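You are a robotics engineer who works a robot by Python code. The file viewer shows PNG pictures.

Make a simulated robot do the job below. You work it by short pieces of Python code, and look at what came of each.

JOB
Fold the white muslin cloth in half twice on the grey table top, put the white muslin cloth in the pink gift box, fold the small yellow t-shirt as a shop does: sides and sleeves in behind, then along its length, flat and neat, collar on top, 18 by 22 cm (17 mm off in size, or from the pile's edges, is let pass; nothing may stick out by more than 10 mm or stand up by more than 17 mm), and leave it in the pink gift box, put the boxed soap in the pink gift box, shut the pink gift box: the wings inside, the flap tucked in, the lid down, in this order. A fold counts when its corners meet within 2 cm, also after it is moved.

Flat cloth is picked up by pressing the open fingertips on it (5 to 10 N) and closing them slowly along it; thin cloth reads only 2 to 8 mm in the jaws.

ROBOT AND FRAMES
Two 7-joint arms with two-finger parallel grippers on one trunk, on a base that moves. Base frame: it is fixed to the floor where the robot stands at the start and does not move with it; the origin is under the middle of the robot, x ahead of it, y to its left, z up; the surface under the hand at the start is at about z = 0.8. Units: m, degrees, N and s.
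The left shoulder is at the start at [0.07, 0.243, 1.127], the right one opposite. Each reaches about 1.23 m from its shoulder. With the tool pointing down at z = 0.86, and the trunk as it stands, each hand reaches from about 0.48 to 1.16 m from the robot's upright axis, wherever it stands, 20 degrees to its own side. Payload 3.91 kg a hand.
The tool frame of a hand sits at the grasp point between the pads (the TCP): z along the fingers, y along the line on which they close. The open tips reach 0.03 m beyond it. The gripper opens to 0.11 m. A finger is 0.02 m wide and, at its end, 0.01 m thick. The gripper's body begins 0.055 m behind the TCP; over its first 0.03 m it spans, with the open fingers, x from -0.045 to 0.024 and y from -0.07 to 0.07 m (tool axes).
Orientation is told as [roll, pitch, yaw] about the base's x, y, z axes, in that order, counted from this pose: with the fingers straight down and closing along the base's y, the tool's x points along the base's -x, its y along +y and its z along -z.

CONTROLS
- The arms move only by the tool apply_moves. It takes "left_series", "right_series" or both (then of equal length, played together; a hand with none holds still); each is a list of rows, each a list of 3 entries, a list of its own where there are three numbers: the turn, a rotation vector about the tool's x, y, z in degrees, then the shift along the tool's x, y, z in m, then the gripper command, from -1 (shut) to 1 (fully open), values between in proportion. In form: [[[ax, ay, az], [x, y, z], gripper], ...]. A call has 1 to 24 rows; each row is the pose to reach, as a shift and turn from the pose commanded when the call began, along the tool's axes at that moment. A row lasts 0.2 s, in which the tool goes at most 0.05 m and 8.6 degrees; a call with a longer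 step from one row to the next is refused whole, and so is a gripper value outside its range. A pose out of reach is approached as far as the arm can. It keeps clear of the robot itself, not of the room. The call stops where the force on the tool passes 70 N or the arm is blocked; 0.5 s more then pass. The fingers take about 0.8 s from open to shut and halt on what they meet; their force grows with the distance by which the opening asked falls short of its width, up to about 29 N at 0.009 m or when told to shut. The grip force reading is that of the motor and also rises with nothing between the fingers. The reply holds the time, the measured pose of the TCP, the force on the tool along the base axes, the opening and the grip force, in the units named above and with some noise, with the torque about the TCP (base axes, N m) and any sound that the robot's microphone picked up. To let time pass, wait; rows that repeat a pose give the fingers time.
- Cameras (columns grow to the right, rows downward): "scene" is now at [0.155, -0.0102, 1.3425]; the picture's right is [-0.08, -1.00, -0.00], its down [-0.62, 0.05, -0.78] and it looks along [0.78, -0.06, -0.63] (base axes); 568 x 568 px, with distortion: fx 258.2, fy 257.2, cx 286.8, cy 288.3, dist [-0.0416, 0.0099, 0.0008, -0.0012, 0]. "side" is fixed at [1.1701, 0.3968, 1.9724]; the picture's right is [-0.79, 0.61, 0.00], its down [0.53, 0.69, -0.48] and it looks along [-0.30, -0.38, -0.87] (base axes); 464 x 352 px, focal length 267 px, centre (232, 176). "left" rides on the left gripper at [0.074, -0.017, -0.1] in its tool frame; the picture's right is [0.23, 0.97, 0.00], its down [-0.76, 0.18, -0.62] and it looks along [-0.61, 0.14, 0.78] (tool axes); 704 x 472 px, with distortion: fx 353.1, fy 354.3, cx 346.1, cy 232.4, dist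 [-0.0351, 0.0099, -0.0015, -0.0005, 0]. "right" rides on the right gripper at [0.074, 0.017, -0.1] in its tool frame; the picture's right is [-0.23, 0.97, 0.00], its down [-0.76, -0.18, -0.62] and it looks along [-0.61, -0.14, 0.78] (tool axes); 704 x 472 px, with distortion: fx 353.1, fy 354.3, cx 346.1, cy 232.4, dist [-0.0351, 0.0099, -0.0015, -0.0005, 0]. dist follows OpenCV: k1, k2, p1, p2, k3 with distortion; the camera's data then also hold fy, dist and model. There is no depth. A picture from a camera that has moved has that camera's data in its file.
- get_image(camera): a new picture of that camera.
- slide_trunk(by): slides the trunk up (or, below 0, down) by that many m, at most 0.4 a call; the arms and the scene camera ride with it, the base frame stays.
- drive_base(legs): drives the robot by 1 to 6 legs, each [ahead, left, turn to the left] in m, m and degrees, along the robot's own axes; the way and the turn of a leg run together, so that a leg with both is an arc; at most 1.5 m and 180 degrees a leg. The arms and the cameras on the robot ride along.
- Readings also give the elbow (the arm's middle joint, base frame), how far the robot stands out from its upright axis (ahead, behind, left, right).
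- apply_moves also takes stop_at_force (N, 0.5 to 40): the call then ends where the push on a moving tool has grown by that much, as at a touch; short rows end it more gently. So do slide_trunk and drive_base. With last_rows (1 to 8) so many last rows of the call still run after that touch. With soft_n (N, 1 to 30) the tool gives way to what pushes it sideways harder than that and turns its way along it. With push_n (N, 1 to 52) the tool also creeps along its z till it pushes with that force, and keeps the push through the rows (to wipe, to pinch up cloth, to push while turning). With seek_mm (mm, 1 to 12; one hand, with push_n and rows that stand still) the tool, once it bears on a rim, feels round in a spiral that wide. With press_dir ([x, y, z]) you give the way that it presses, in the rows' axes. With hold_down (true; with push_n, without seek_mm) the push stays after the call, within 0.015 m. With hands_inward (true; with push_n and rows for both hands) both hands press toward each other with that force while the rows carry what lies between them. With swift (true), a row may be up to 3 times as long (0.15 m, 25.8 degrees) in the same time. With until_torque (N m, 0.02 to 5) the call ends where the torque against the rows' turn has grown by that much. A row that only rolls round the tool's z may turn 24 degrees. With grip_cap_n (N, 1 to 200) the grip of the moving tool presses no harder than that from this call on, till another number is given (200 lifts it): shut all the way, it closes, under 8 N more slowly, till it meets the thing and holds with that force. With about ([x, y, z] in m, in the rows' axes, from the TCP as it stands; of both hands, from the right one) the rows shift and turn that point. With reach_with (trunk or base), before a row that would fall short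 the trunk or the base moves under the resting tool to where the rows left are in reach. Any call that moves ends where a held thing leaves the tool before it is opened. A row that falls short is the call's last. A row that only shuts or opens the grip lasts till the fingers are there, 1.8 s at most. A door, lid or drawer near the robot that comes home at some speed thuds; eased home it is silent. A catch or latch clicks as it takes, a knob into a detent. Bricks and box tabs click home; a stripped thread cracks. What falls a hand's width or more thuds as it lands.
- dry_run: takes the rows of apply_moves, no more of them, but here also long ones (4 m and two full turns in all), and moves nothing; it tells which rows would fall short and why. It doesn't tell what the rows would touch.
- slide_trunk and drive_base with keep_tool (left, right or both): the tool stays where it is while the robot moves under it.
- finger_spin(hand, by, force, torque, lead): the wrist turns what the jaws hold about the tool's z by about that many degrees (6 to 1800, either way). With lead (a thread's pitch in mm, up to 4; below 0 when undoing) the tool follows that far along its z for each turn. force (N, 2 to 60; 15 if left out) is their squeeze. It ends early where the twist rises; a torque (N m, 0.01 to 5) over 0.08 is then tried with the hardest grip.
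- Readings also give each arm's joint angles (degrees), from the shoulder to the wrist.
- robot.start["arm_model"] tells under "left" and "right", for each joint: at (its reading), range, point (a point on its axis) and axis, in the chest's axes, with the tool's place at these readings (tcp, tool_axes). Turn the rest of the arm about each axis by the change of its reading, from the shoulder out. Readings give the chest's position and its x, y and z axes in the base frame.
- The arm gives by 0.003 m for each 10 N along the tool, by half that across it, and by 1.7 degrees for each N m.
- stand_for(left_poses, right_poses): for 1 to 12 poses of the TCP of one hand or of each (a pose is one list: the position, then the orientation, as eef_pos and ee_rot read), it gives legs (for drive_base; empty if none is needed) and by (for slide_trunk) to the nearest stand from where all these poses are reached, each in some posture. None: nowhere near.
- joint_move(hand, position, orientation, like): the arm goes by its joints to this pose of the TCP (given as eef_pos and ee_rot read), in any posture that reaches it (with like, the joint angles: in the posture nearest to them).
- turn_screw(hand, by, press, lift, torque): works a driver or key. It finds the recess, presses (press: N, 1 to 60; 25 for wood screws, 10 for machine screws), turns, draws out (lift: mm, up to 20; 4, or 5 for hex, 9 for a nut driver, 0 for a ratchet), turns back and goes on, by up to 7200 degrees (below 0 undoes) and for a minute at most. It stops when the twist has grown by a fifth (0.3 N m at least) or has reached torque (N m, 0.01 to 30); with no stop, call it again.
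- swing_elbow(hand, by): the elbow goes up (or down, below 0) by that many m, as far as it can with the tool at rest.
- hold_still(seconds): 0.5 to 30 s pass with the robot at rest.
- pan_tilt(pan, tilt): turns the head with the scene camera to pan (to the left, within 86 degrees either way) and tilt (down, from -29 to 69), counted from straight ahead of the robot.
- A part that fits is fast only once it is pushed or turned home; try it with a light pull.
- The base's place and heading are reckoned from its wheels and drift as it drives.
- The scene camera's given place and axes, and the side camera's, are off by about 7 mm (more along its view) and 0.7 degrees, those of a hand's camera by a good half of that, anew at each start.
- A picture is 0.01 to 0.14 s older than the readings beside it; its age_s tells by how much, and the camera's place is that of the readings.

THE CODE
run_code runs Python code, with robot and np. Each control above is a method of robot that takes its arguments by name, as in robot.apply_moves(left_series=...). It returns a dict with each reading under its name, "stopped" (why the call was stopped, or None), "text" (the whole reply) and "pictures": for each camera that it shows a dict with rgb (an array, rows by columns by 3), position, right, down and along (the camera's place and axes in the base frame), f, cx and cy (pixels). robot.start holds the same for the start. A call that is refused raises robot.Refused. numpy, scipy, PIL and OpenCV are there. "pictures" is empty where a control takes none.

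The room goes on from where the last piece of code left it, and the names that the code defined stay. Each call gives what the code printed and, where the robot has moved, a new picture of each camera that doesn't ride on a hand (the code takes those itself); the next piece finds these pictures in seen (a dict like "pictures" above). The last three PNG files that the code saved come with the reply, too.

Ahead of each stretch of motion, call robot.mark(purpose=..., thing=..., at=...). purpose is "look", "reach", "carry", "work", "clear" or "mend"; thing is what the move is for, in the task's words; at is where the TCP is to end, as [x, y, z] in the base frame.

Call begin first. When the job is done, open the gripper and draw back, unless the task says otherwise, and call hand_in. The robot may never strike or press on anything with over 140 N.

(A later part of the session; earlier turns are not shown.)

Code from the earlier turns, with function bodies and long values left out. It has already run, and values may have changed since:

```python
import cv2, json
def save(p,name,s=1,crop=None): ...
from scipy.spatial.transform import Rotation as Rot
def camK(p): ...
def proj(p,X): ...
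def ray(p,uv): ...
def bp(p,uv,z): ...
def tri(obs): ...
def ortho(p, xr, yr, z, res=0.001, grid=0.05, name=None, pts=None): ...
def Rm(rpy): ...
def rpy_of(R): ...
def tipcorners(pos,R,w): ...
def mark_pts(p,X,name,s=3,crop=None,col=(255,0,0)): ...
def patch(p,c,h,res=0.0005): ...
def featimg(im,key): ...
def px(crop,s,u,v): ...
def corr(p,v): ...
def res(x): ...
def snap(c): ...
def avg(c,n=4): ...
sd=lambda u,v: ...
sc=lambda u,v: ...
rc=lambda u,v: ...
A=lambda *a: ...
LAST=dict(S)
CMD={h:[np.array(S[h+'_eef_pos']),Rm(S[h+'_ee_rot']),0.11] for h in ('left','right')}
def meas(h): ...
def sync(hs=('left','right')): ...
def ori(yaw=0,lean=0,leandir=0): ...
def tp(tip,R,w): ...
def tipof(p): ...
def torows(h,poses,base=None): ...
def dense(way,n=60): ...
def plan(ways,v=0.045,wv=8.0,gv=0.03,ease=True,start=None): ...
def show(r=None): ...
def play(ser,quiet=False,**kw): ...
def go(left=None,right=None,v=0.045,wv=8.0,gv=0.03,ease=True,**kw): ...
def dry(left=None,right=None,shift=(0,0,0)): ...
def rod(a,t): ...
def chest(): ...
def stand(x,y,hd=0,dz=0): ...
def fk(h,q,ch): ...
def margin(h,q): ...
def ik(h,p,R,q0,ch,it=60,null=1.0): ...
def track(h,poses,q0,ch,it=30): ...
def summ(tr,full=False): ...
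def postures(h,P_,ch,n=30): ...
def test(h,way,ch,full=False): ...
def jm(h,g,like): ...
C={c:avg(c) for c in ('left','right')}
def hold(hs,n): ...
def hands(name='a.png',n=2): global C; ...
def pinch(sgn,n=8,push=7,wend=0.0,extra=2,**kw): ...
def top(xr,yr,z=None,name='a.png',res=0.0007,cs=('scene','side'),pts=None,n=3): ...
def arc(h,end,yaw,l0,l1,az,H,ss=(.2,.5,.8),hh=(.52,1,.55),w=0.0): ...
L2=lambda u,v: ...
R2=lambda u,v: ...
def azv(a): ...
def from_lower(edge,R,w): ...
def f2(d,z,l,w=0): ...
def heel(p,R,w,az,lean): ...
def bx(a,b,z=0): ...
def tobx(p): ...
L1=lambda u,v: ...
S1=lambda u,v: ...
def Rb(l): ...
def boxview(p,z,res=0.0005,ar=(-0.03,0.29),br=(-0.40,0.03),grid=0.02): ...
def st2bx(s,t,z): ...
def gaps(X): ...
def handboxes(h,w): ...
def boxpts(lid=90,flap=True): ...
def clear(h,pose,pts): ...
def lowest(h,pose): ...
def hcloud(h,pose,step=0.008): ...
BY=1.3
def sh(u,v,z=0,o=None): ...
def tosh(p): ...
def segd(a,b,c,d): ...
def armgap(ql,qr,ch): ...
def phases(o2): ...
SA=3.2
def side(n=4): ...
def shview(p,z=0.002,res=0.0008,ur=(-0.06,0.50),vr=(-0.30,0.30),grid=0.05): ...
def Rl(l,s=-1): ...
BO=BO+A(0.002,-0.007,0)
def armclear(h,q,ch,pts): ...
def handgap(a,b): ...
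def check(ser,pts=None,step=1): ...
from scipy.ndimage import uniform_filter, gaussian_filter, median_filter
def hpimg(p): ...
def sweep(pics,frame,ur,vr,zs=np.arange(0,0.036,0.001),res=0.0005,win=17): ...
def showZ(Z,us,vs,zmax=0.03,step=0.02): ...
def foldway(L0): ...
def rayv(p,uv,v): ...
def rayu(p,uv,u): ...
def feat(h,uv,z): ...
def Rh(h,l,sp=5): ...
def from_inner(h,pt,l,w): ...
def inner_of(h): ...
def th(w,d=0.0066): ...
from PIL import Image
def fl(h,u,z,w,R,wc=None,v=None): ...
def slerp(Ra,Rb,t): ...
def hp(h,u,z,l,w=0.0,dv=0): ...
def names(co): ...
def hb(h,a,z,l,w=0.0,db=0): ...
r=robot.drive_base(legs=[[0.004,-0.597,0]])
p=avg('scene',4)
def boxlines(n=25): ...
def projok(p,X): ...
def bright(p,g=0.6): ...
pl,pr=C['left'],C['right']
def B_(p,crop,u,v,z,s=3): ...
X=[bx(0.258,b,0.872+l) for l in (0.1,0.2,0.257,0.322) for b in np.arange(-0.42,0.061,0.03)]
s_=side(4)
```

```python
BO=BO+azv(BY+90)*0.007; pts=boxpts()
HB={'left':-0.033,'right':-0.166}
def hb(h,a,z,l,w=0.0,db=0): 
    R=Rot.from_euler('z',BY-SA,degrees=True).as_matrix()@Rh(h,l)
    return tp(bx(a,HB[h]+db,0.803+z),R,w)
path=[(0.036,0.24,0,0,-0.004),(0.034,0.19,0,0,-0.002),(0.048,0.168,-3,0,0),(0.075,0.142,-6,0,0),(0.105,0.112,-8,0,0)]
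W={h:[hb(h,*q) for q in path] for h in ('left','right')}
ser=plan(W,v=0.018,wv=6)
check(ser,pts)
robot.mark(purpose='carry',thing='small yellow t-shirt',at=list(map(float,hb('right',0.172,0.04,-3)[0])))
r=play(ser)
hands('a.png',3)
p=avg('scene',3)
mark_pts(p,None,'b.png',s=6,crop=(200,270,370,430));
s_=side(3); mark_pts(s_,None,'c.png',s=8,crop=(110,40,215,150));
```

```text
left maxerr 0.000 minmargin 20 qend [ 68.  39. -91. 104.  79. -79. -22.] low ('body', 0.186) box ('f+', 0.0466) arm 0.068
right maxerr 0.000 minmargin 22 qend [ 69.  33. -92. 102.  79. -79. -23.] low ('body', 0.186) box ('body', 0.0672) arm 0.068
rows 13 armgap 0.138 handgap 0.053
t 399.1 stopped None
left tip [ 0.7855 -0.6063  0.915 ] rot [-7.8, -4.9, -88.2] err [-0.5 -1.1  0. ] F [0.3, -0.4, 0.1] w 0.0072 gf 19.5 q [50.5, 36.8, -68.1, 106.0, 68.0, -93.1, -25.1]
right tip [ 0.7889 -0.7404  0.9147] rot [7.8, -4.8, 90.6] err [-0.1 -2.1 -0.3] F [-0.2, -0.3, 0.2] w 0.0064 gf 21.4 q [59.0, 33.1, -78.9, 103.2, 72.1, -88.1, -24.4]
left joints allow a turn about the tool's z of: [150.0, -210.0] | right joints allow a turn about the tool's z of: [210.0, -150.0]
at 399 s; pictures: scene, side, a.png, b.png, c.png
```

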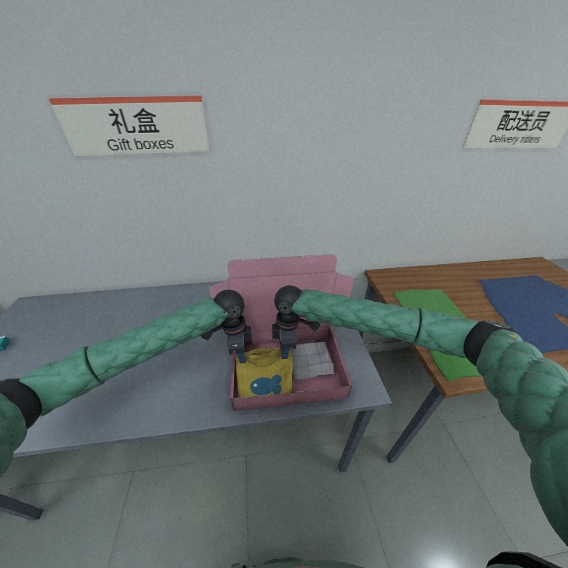

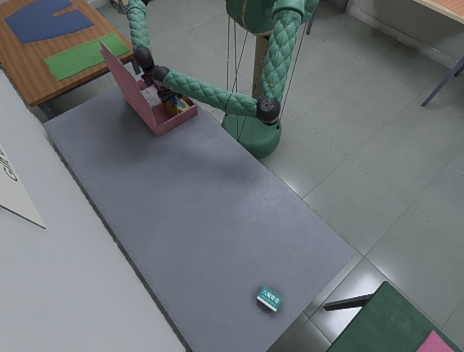

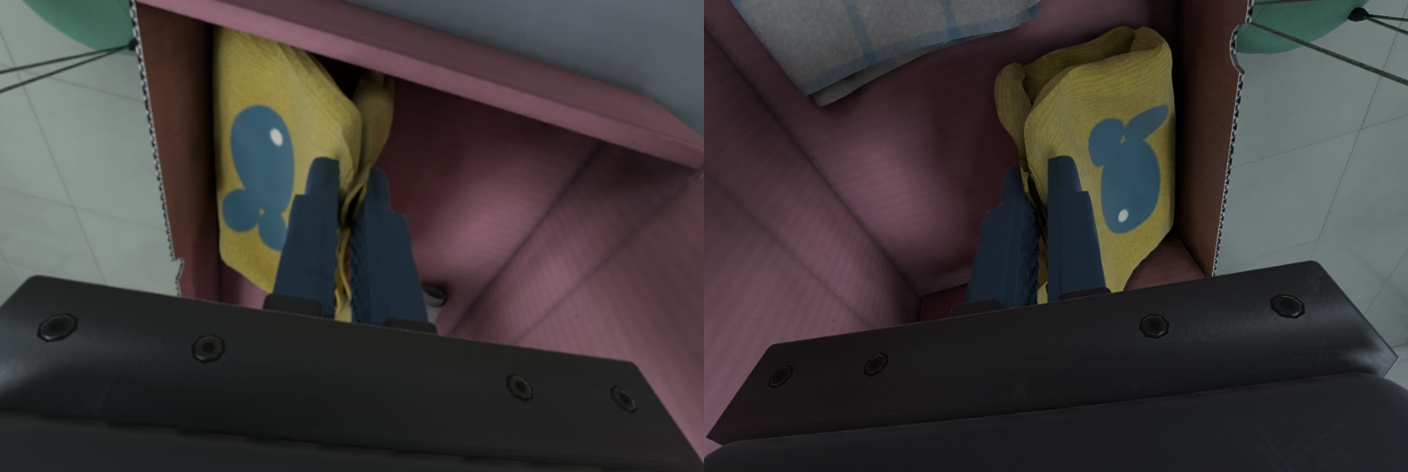

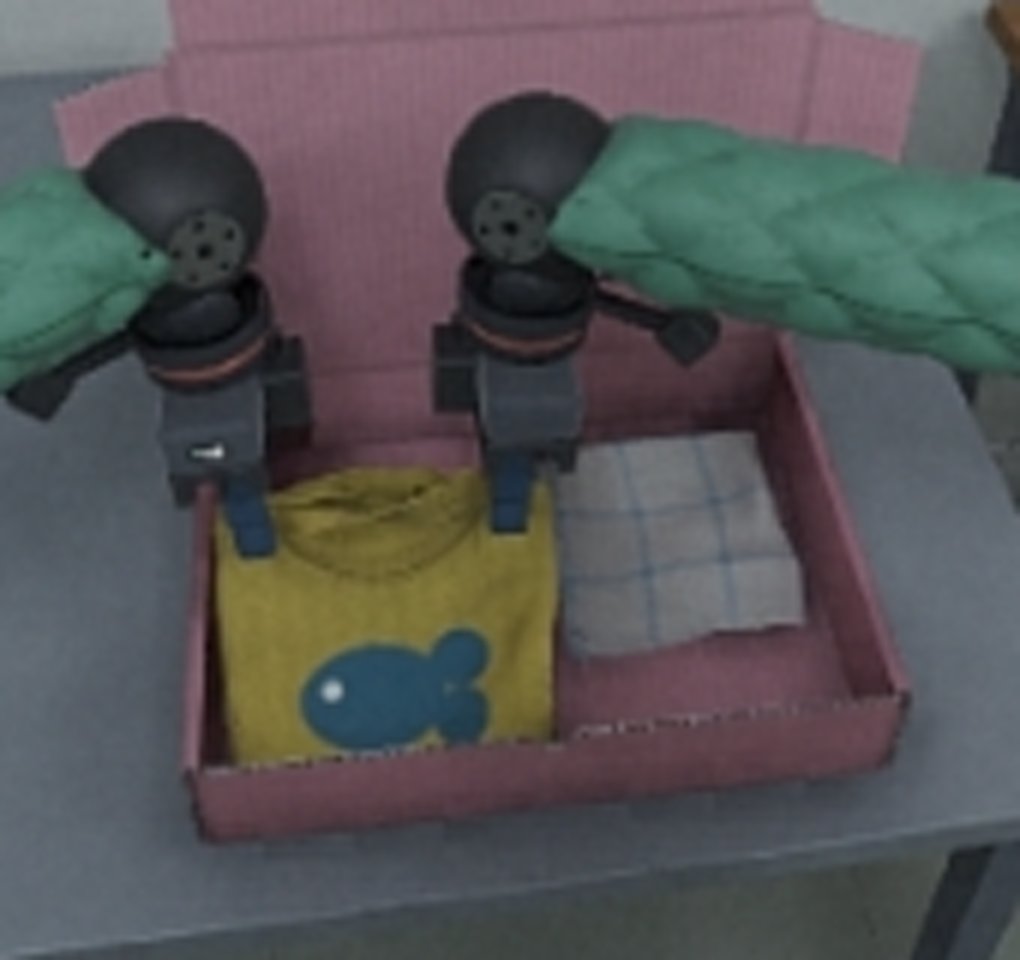

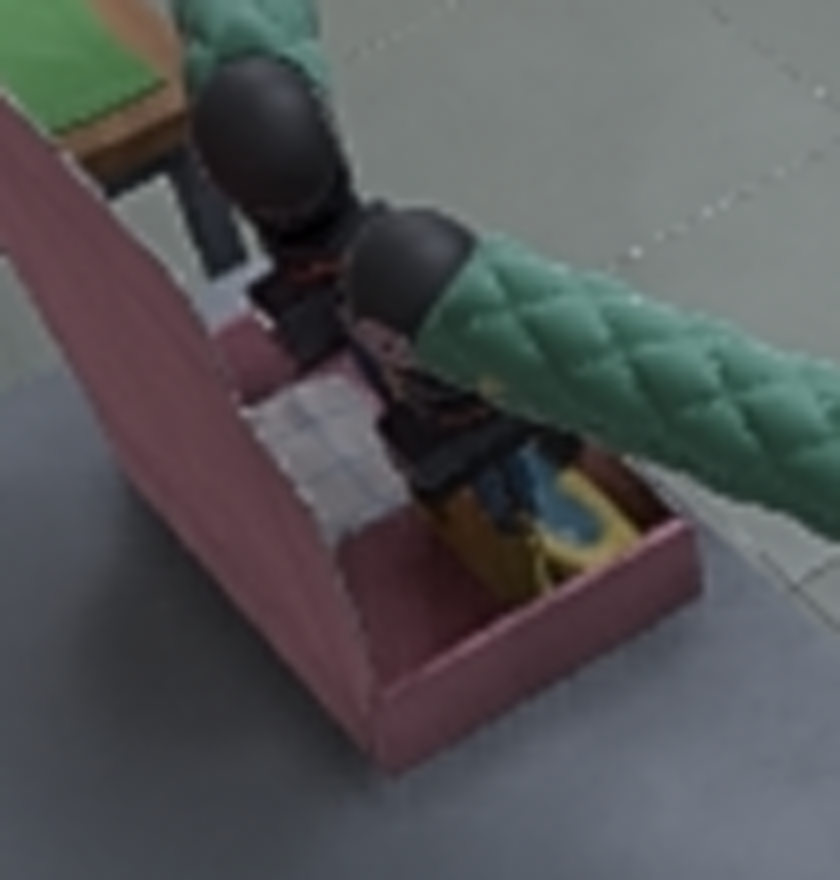

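```python
pl,pr=C['left'],C['right']
X=[bx(a,b,0.813) for a in (0.0,0.02) for b in np.arange(-0.2,0.001,0.02)]+[bx(a,-0.19,0.803) for a in np.arange(0,0.25,0.02)]
a1=mark_pts(bright(pl),projok(pl,X),None,s=3,crop=(130,0,430,320),col=(0,255,0))
a2=mark_pts(bright(pr),projok(pr,X),None,s=3,crop=(250,0,550,320),col=(0,255,0))
Image.fromarray(np.hstack([a1,a2])).save('a.png')
print('eye',tobx(tri([(pl,(276,137)),(pr,(1123-704,215))])[0]))
```

```text
eye [ 0.05477524 -0.06580085  0.83795292]
at 399 s; pictures: a.png
```

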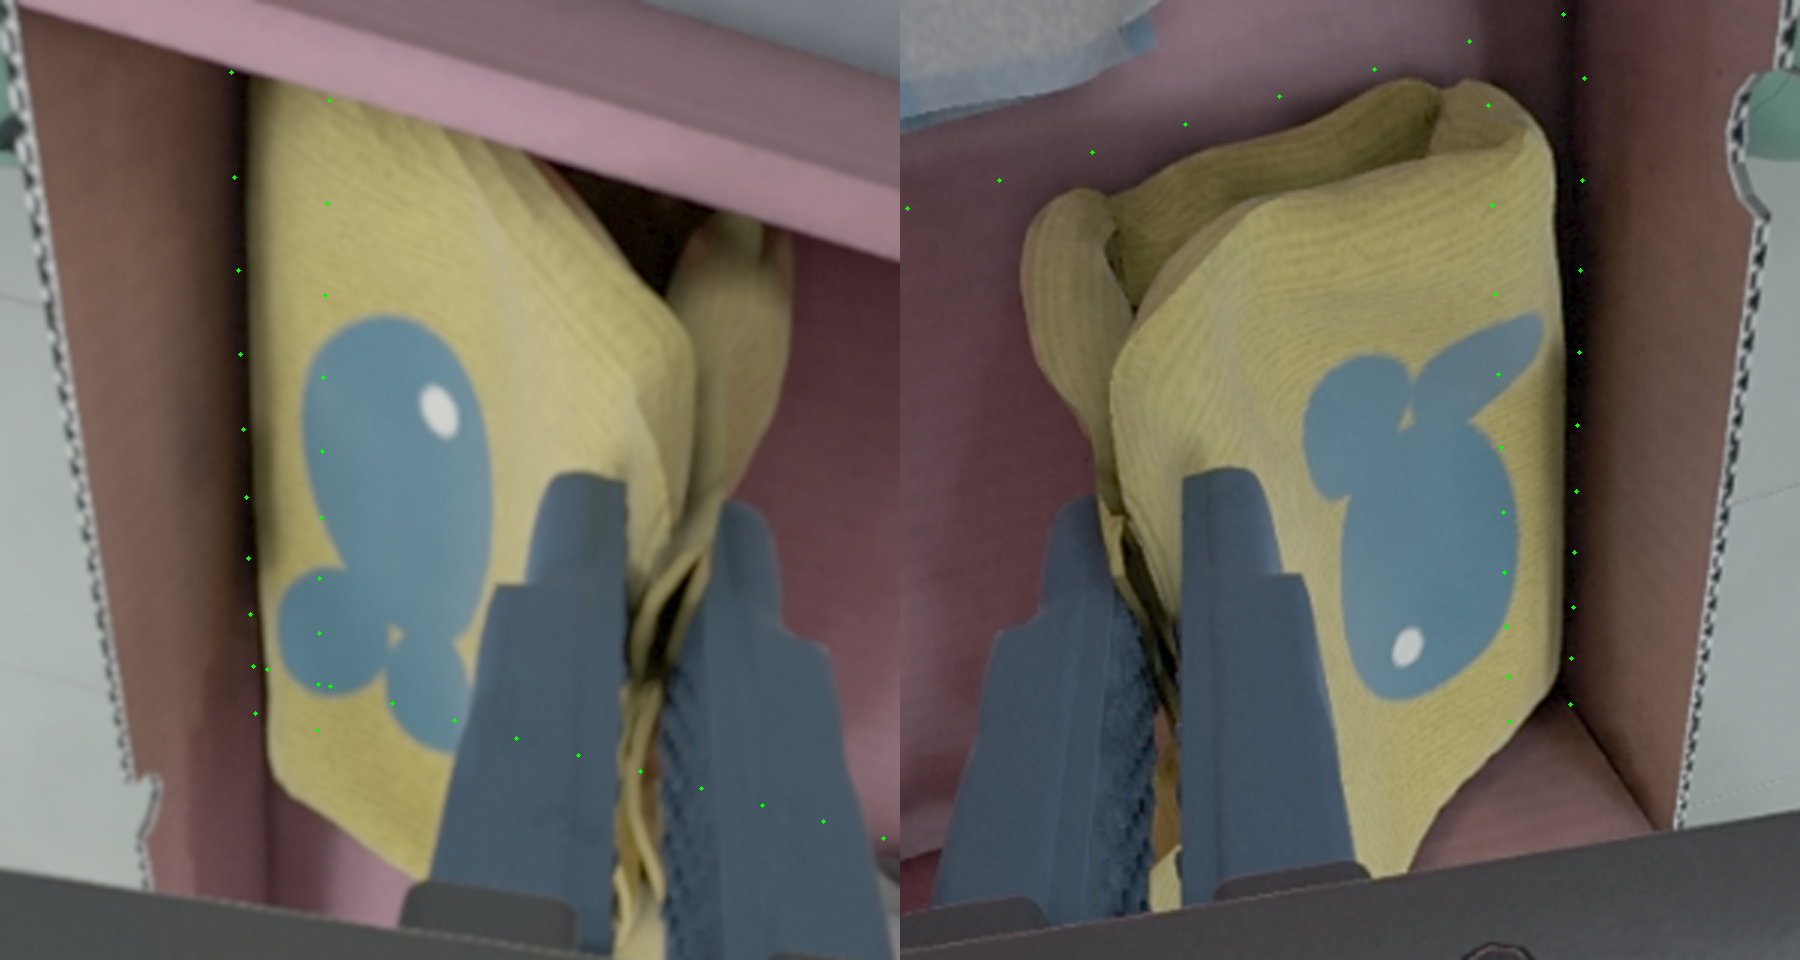

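```python
path=[(0.145,0.088,-5,0,0),(0.182,0.054,0,0,0)]
W={h:[hb(h,*q) for q in path] for h in ('left','right')}
ser=plan(W,v=0.016,wv=5)
check(ser,pts)
r=play(ser)
hands('b.png',3)
pl,pr=C['left'],C['right']
X=[bx(a,b,0.813) for a in (0.0,0.02) for b in np.arange(-0.2,0.001,0.02)]+[bx(a,-0.19,0.803) for a in np.arange(0,0.25,0.02)]
a1=mark_pts(bright(pl),projok(pl,X),None,s=2,crop=(0,0,500,330),col=(0,255,0))
a2=mark_pts(bright(pr),projok(pr,X),None,s=2,crop=(204,0,704,330),col=(0,255,0))
Image.fromarray(np.hstack([a1,a2])).save('a.png')
p=avg('scene',3)
mark_pts(p,None,'b.png',s=6,crop=(200,270,370,430));
```

```text
left maxerr 0.000 minmargin 29 qend [ 62.  35. -86.  95.  68. -75. -28.] low ('body', 0.1386) box ('body', 0.006) arm 0.022
right maxerr 0.000 minmargin 32 qend [ 63.  30. -88.  92.  69. -75. -29.] low ('body', 0.1386) box ('body', 0.006) arm 0.022
rows 7 armgap 0.138 handgap 0.053
t 401.3 stopped None
left tip [ 0.8631 -0.6045  0.8574] rot [-0.1, -5.1, -88.9] err [ 0.3 -0.9  0.4] F [0.1, 0.1, 0.1] w 0.0072 gf 19.5 q [50.2, 33.8, -69.5, 96.2, 59.9, -85.0, -31.7]
right tip [ 0.8659 -0.7384  0.8576] rot [-0.1, -5.3, 91.5] err [-0.1 -2.2  0.6] F [-0.1, 0.0, 0.2] w 0.0064 gf 21.2 q [57.8, 29.9, -79.8, 93.4, 64.2, -80.3, -30.5]
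left joints allow a turn about the tool's z of: [140.0, -250.0] | right joints allow a turn about the tool's z of: [250.0, -140.0]
at 401 s; pictures: scene, side, a.png, b.png
```

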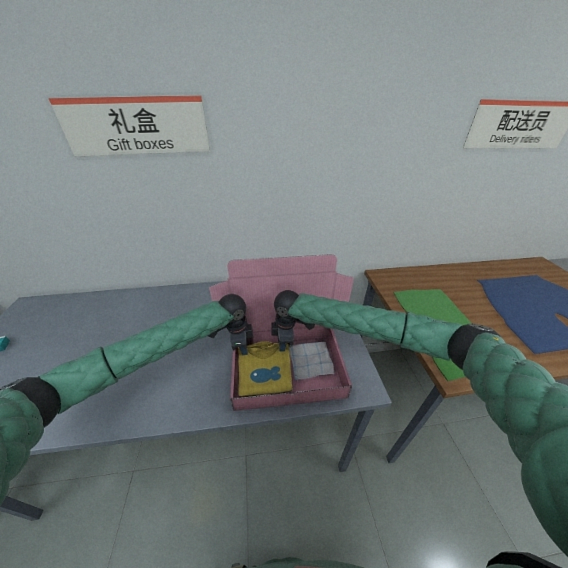

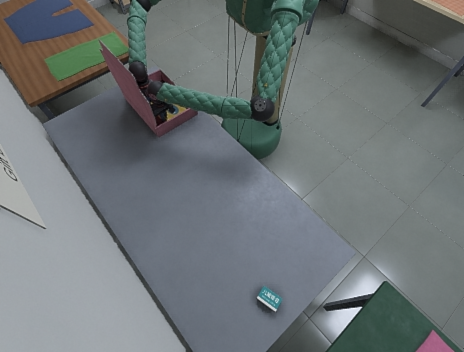

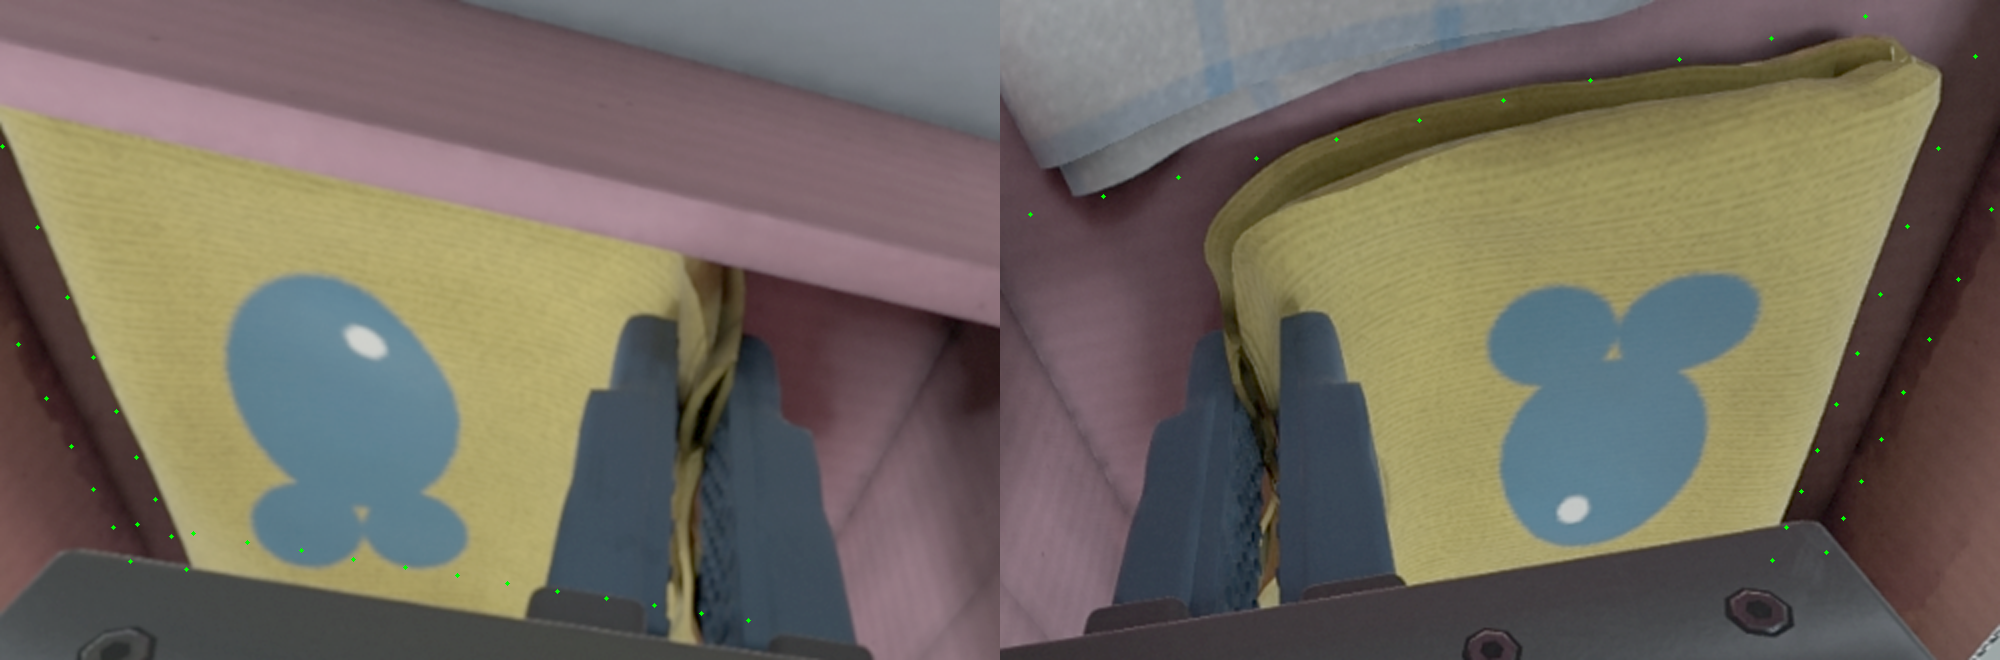

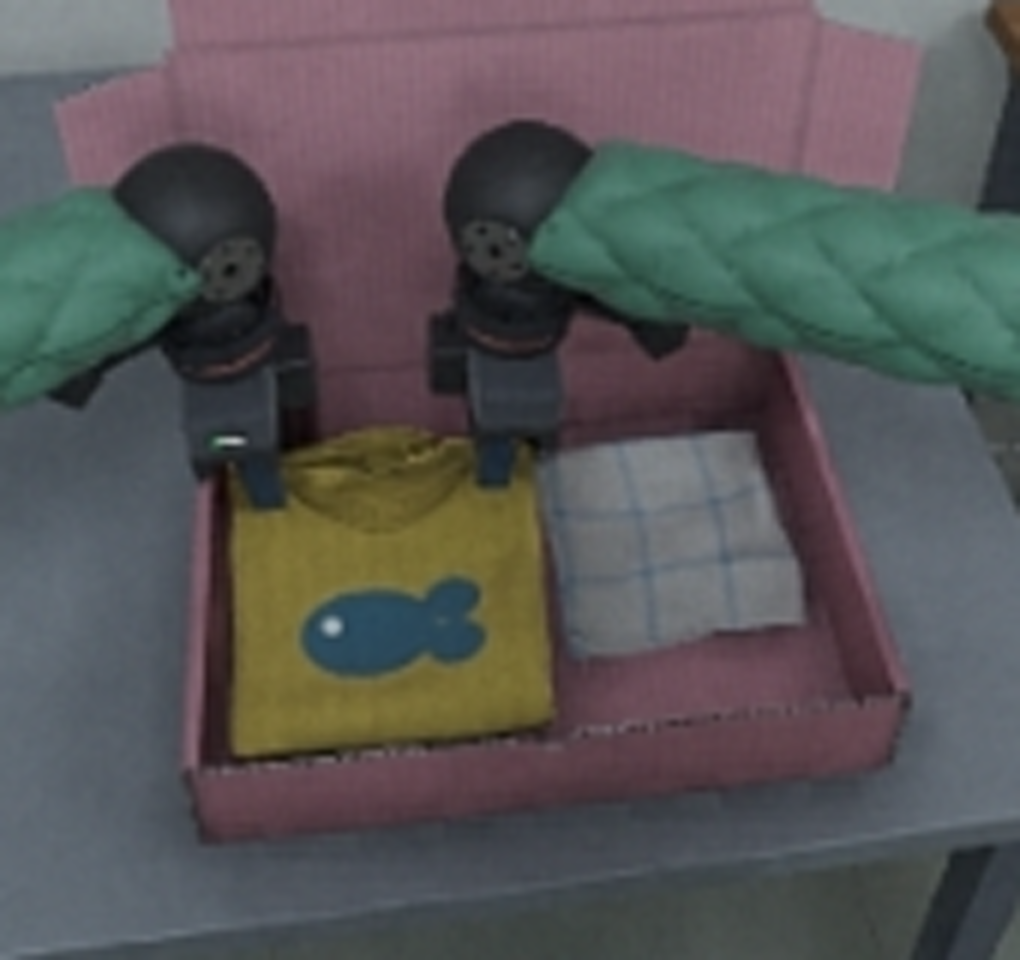

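```python
def RB(h,l): return Rot.from_euler('z',BY-SA,degrees=True).as_matrix()@Rh(h,l)
def hn(h,a,z,l,w,db=0):
    R=RB(h,l); y=R[:,1]*np.sign(R[:,1]@azv(BY))
    return tp(bx(a,HB[h]+db,0.803+z)+y*w/2,R,w)
path=[(0.178,0.052,3,0.016),(0.178,0.05,9,0.034),(0.18,0.052,18,0.06)]
W={h:[hn(h,*q) for q in path] for h in ('left','right')}
ser=plan(W,v=0.016,wv=4,gv=0.011)
check(ser,pts)
robot.mark(purpose='clear',thing='small yellow t-shirt',at=list(map(float,W['right'][-1][0])))
r=play(ser)
hands('a.png',3)
p=avg('scene',3)
mark_pts(p,None,'b.png',s=6,crop=(200,270,370,430));
```

```text
left maxerr 0.000 minmargin 34 qend [ 56.  37. -81. 100.  47. -72. -23.] low ('body', 0.1202) box ('body', 0.0065) arm 0.025
right maxerr 0.000 minmargin 37 qend [ 58.  32. -83.  97.  47. -71. -24.] low ('body', 0.1202) box ('body', 0.0065) arm 0.025
rows 7 armgap 0.138 handgap 0.053
t 404.0 stopped None
left tip [ 0.8892 -0.6045  0.8651] rot [18.0, -4.8, -90.4] err [-0.2 -1.5  0.8] F [0.7, -0.2, -0.1] w 0.0602 gf 0.1 q [49.5, 36.0, -71.7, 101.5, 43.1, -76.2, -26.4]
right tip [ 0.8916 -0.7377  0.865 ] rot [-17.8, -4.9, 93.0] err [-0.6 -1.9  0.8] F [-0.1, -0.6, -0.3] w 0.0604 gf 0.1 q [57.4, 32.1, -81.9, 98.8, 46.8, -72.2, -24.1]
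left joints allow a turn about the tool's z of: [180.0, -250.0] | right joints allow a turn about the tool's z of: [250.0, -180.0]
at 404 s; pictures: scene, side, a.png, b.png
```

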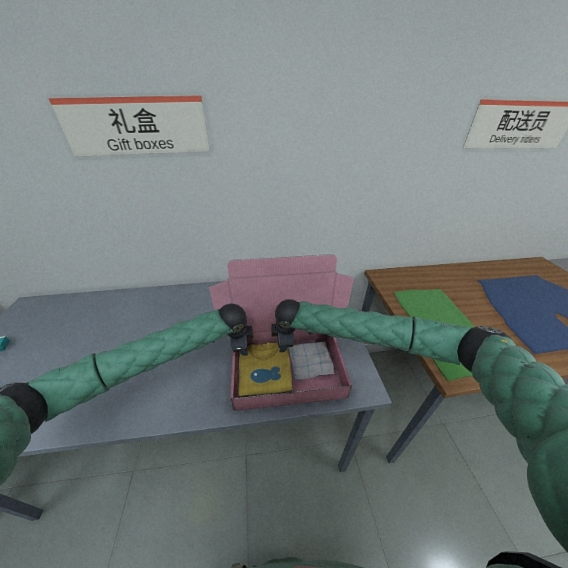

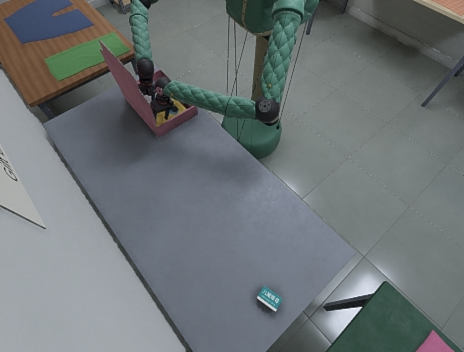

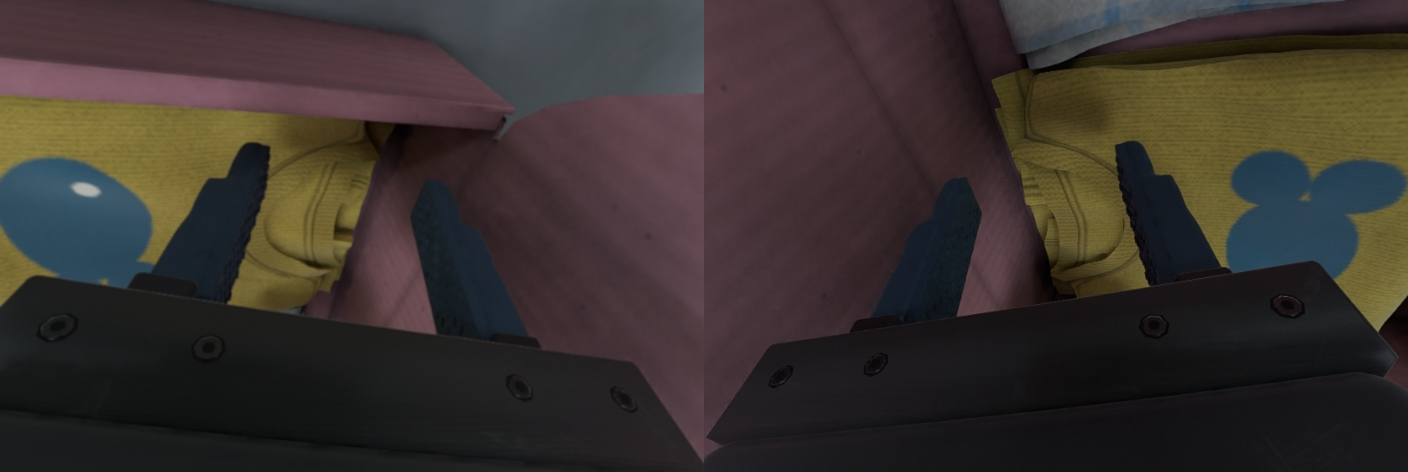

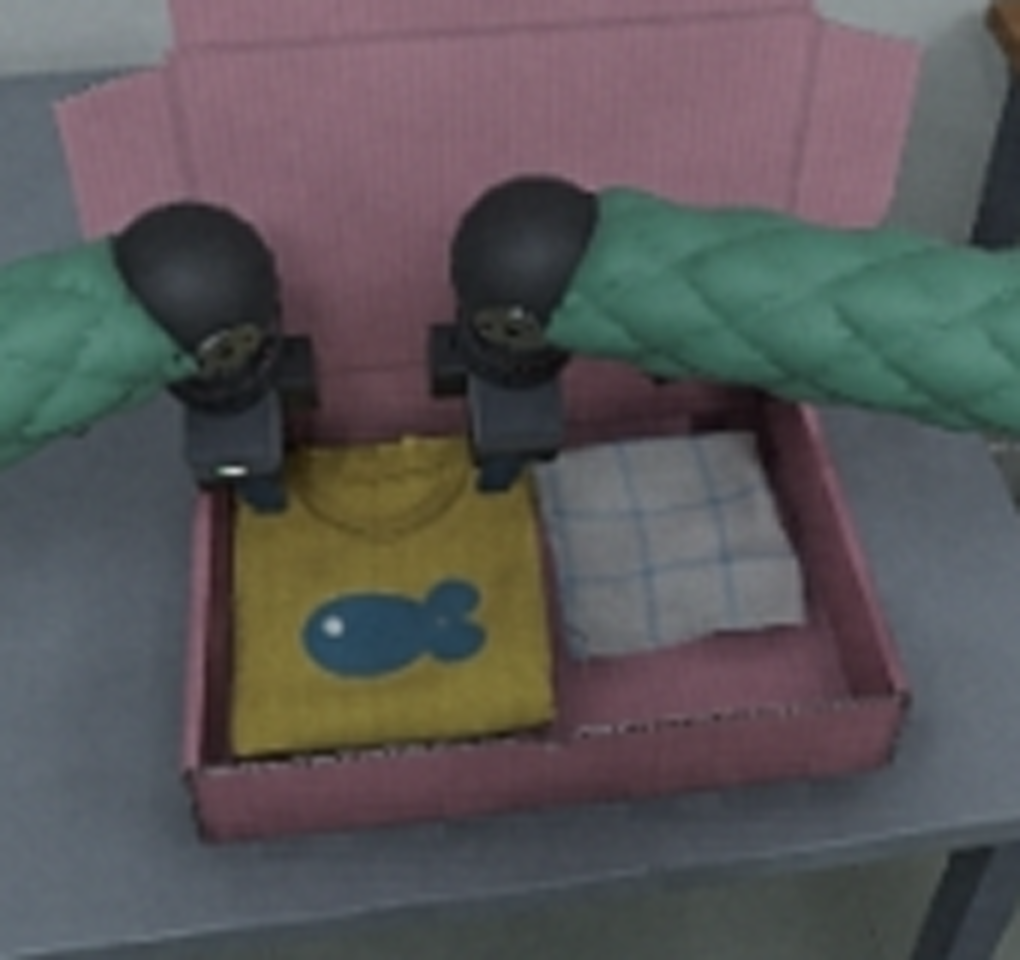

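```python
near={'left':C['left'],'right':C['right']}
W={'left':[hb('left',0.17,0.11,12,0.08,0.0),hb('left',0.135,0.17,4,0.1,0.005)],'right':[hb('right',0.17,0.11,12,0.08,0.0),hb('right',0.135,0.17,4,0.1,-0.005)]}
ser=plan(W,v=0.035,wv=6,gv=0.02)
check(ser,pts)
robot.mark(purpose='clear',thing='small yellow t-shirt',at=list(map(float,W['right'][-1][0])))
r=play(ser)
hands('a.png',5)
p=avg('scene',5)
mark_pts(p,None,'b.png',s=6,crop=(200,270,370,430));
```

```text
left maxerr 0.000 minmargin 34 qend [ 67.  41. -85. 110.  68. -81. -19.] low ('body', 0.1382) box ('body', 0.0182) arm 0.068
right maxerr 0.000 minmargin 35 qend [ 70.  35. -87. 107.  69. -80. -20.] low ('body', 0.1382) box ('body', 0.0182) arm 0.068
rows 5 armgap 0.138 handgap 0.053
t 405.5 stopped None
left tip [ 0.8149 -0.6015  0.9739] rot [4.1, -4.7, -89.2] err [-0.9 -2.1  0.9] F [0.2, -0.1, -0.1] w 0.1 gf 0.0 q [53.4, 38.5, -67.1, 111.2, 60.8, -91.9, -23.4]
right tip [ 0.8186 -0.7449  0.9734] rot [-4.1, -5.0, 91.8] err [-0.5 -2.4  0.4] F [-0.1, -0.4, 0.1] w 0.1002 gf 0.2 q [62.1, 35.0, -77.8, 108.4, 64.8, -86.5, -22.1]
left joints allow a turn about the tool's z of: [150.0, -210.0] | right joints allow a turn about the tool's z of: [220.0, -150.0]
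at 405 s; pictures: scene, side, a.png, b.png
```

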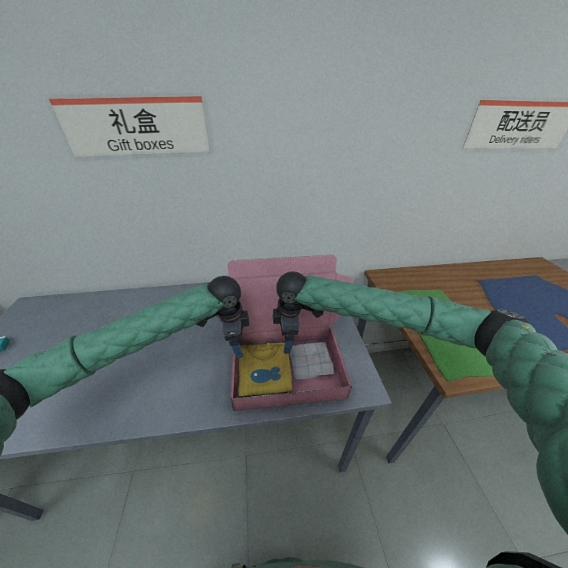

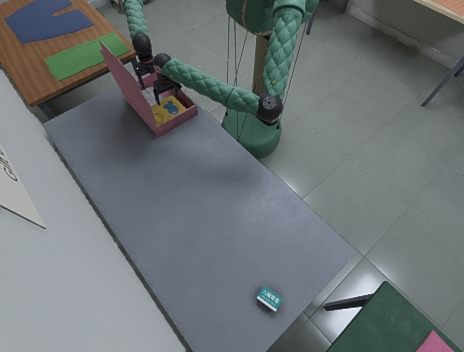

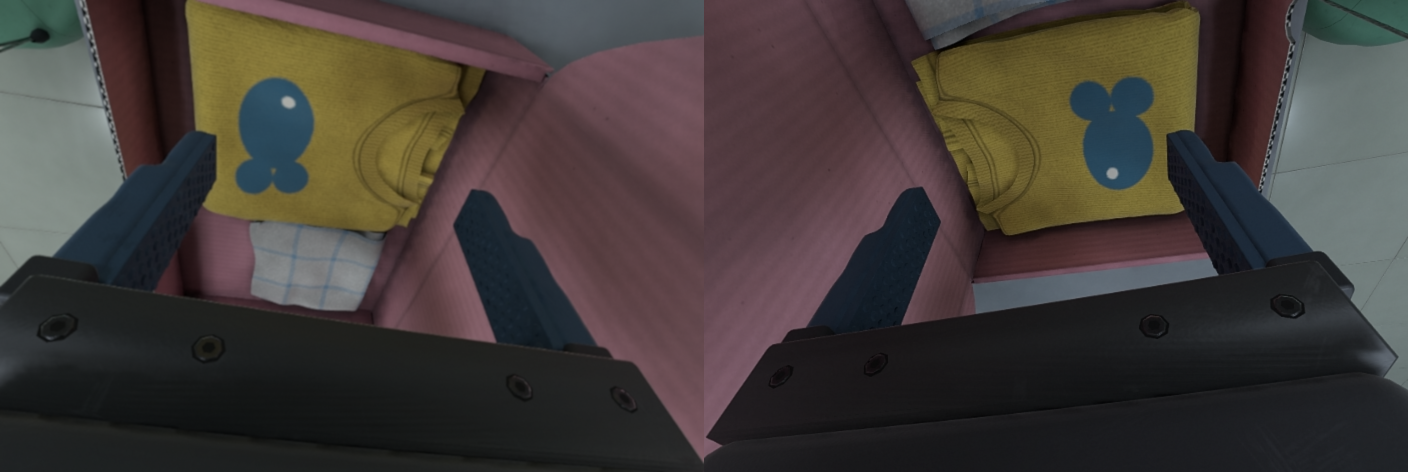

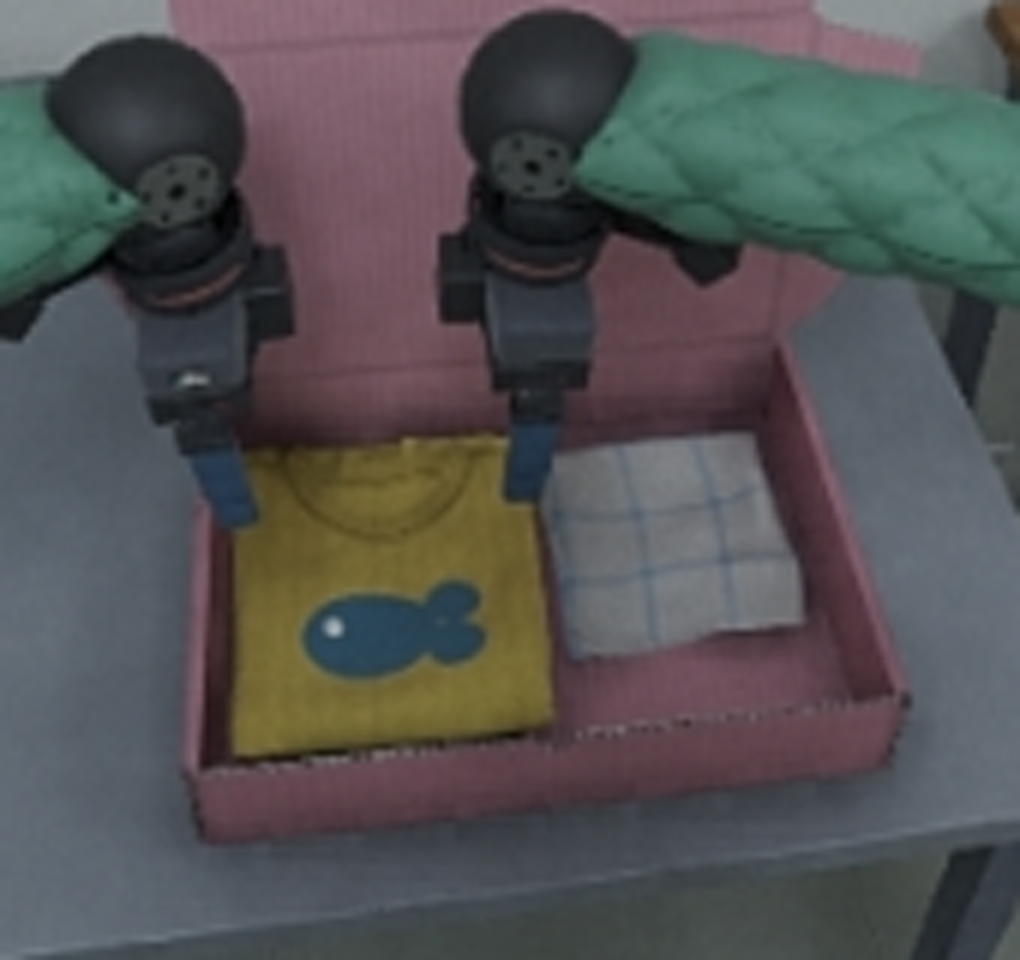

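```python
def fb(a,b,z=0): return bx(a,b,0.803+z)
pl,pr=C['left'],C['right']
Z,best,us,vs=sweep([pl,pr],fb,(0.0,0.26),(-0.21,0.01),zs=np.arange(0,0.04,0.001))
imZ=showZ(Z,us,vs,zmax=0.035)
def trueortho(p,Z,us,vs,fill=0.014):
    Zf=np.where(np.isfinite(Z),Z,fill);Zf=cv2.medianBlur(Zf.astype(np.float32),5);Zf=gaussian_filter(Zf,4)
    U,V_=np.meshgrid(us,vs,indexing='ij');o=fb(0,0,0)
    X=o+U[...,None]*azv(BY)+V_[...,None]*azv(BY+90)+Zf[...,None]*A(0,0,1)
    uv=proj(p,X).astype(np.float32);return cv2.remap(bright(p,0.7)['rgb'],uv[...,0],uv[...,1],cv2.INTER_CUBIC)
Image.fromarray(np.hstack([imZ,trueortho(pl,Z,us,vs),trueortho(pr,Z,us,vs)])).resize((1980,780),Image.LANCZOS).save('a.png')
a1=mark_pts(bright(pl),None,None,s=5,crop=(340,40,510,250)); a2=mark_pts(bright(pr),None,None,s=5,crop=(190,35,360,245))
Image.fromarray(np.hstack([a1,a2])).save('b.png')
```

```text
at 405 s; pictures: a.png, b.png
```

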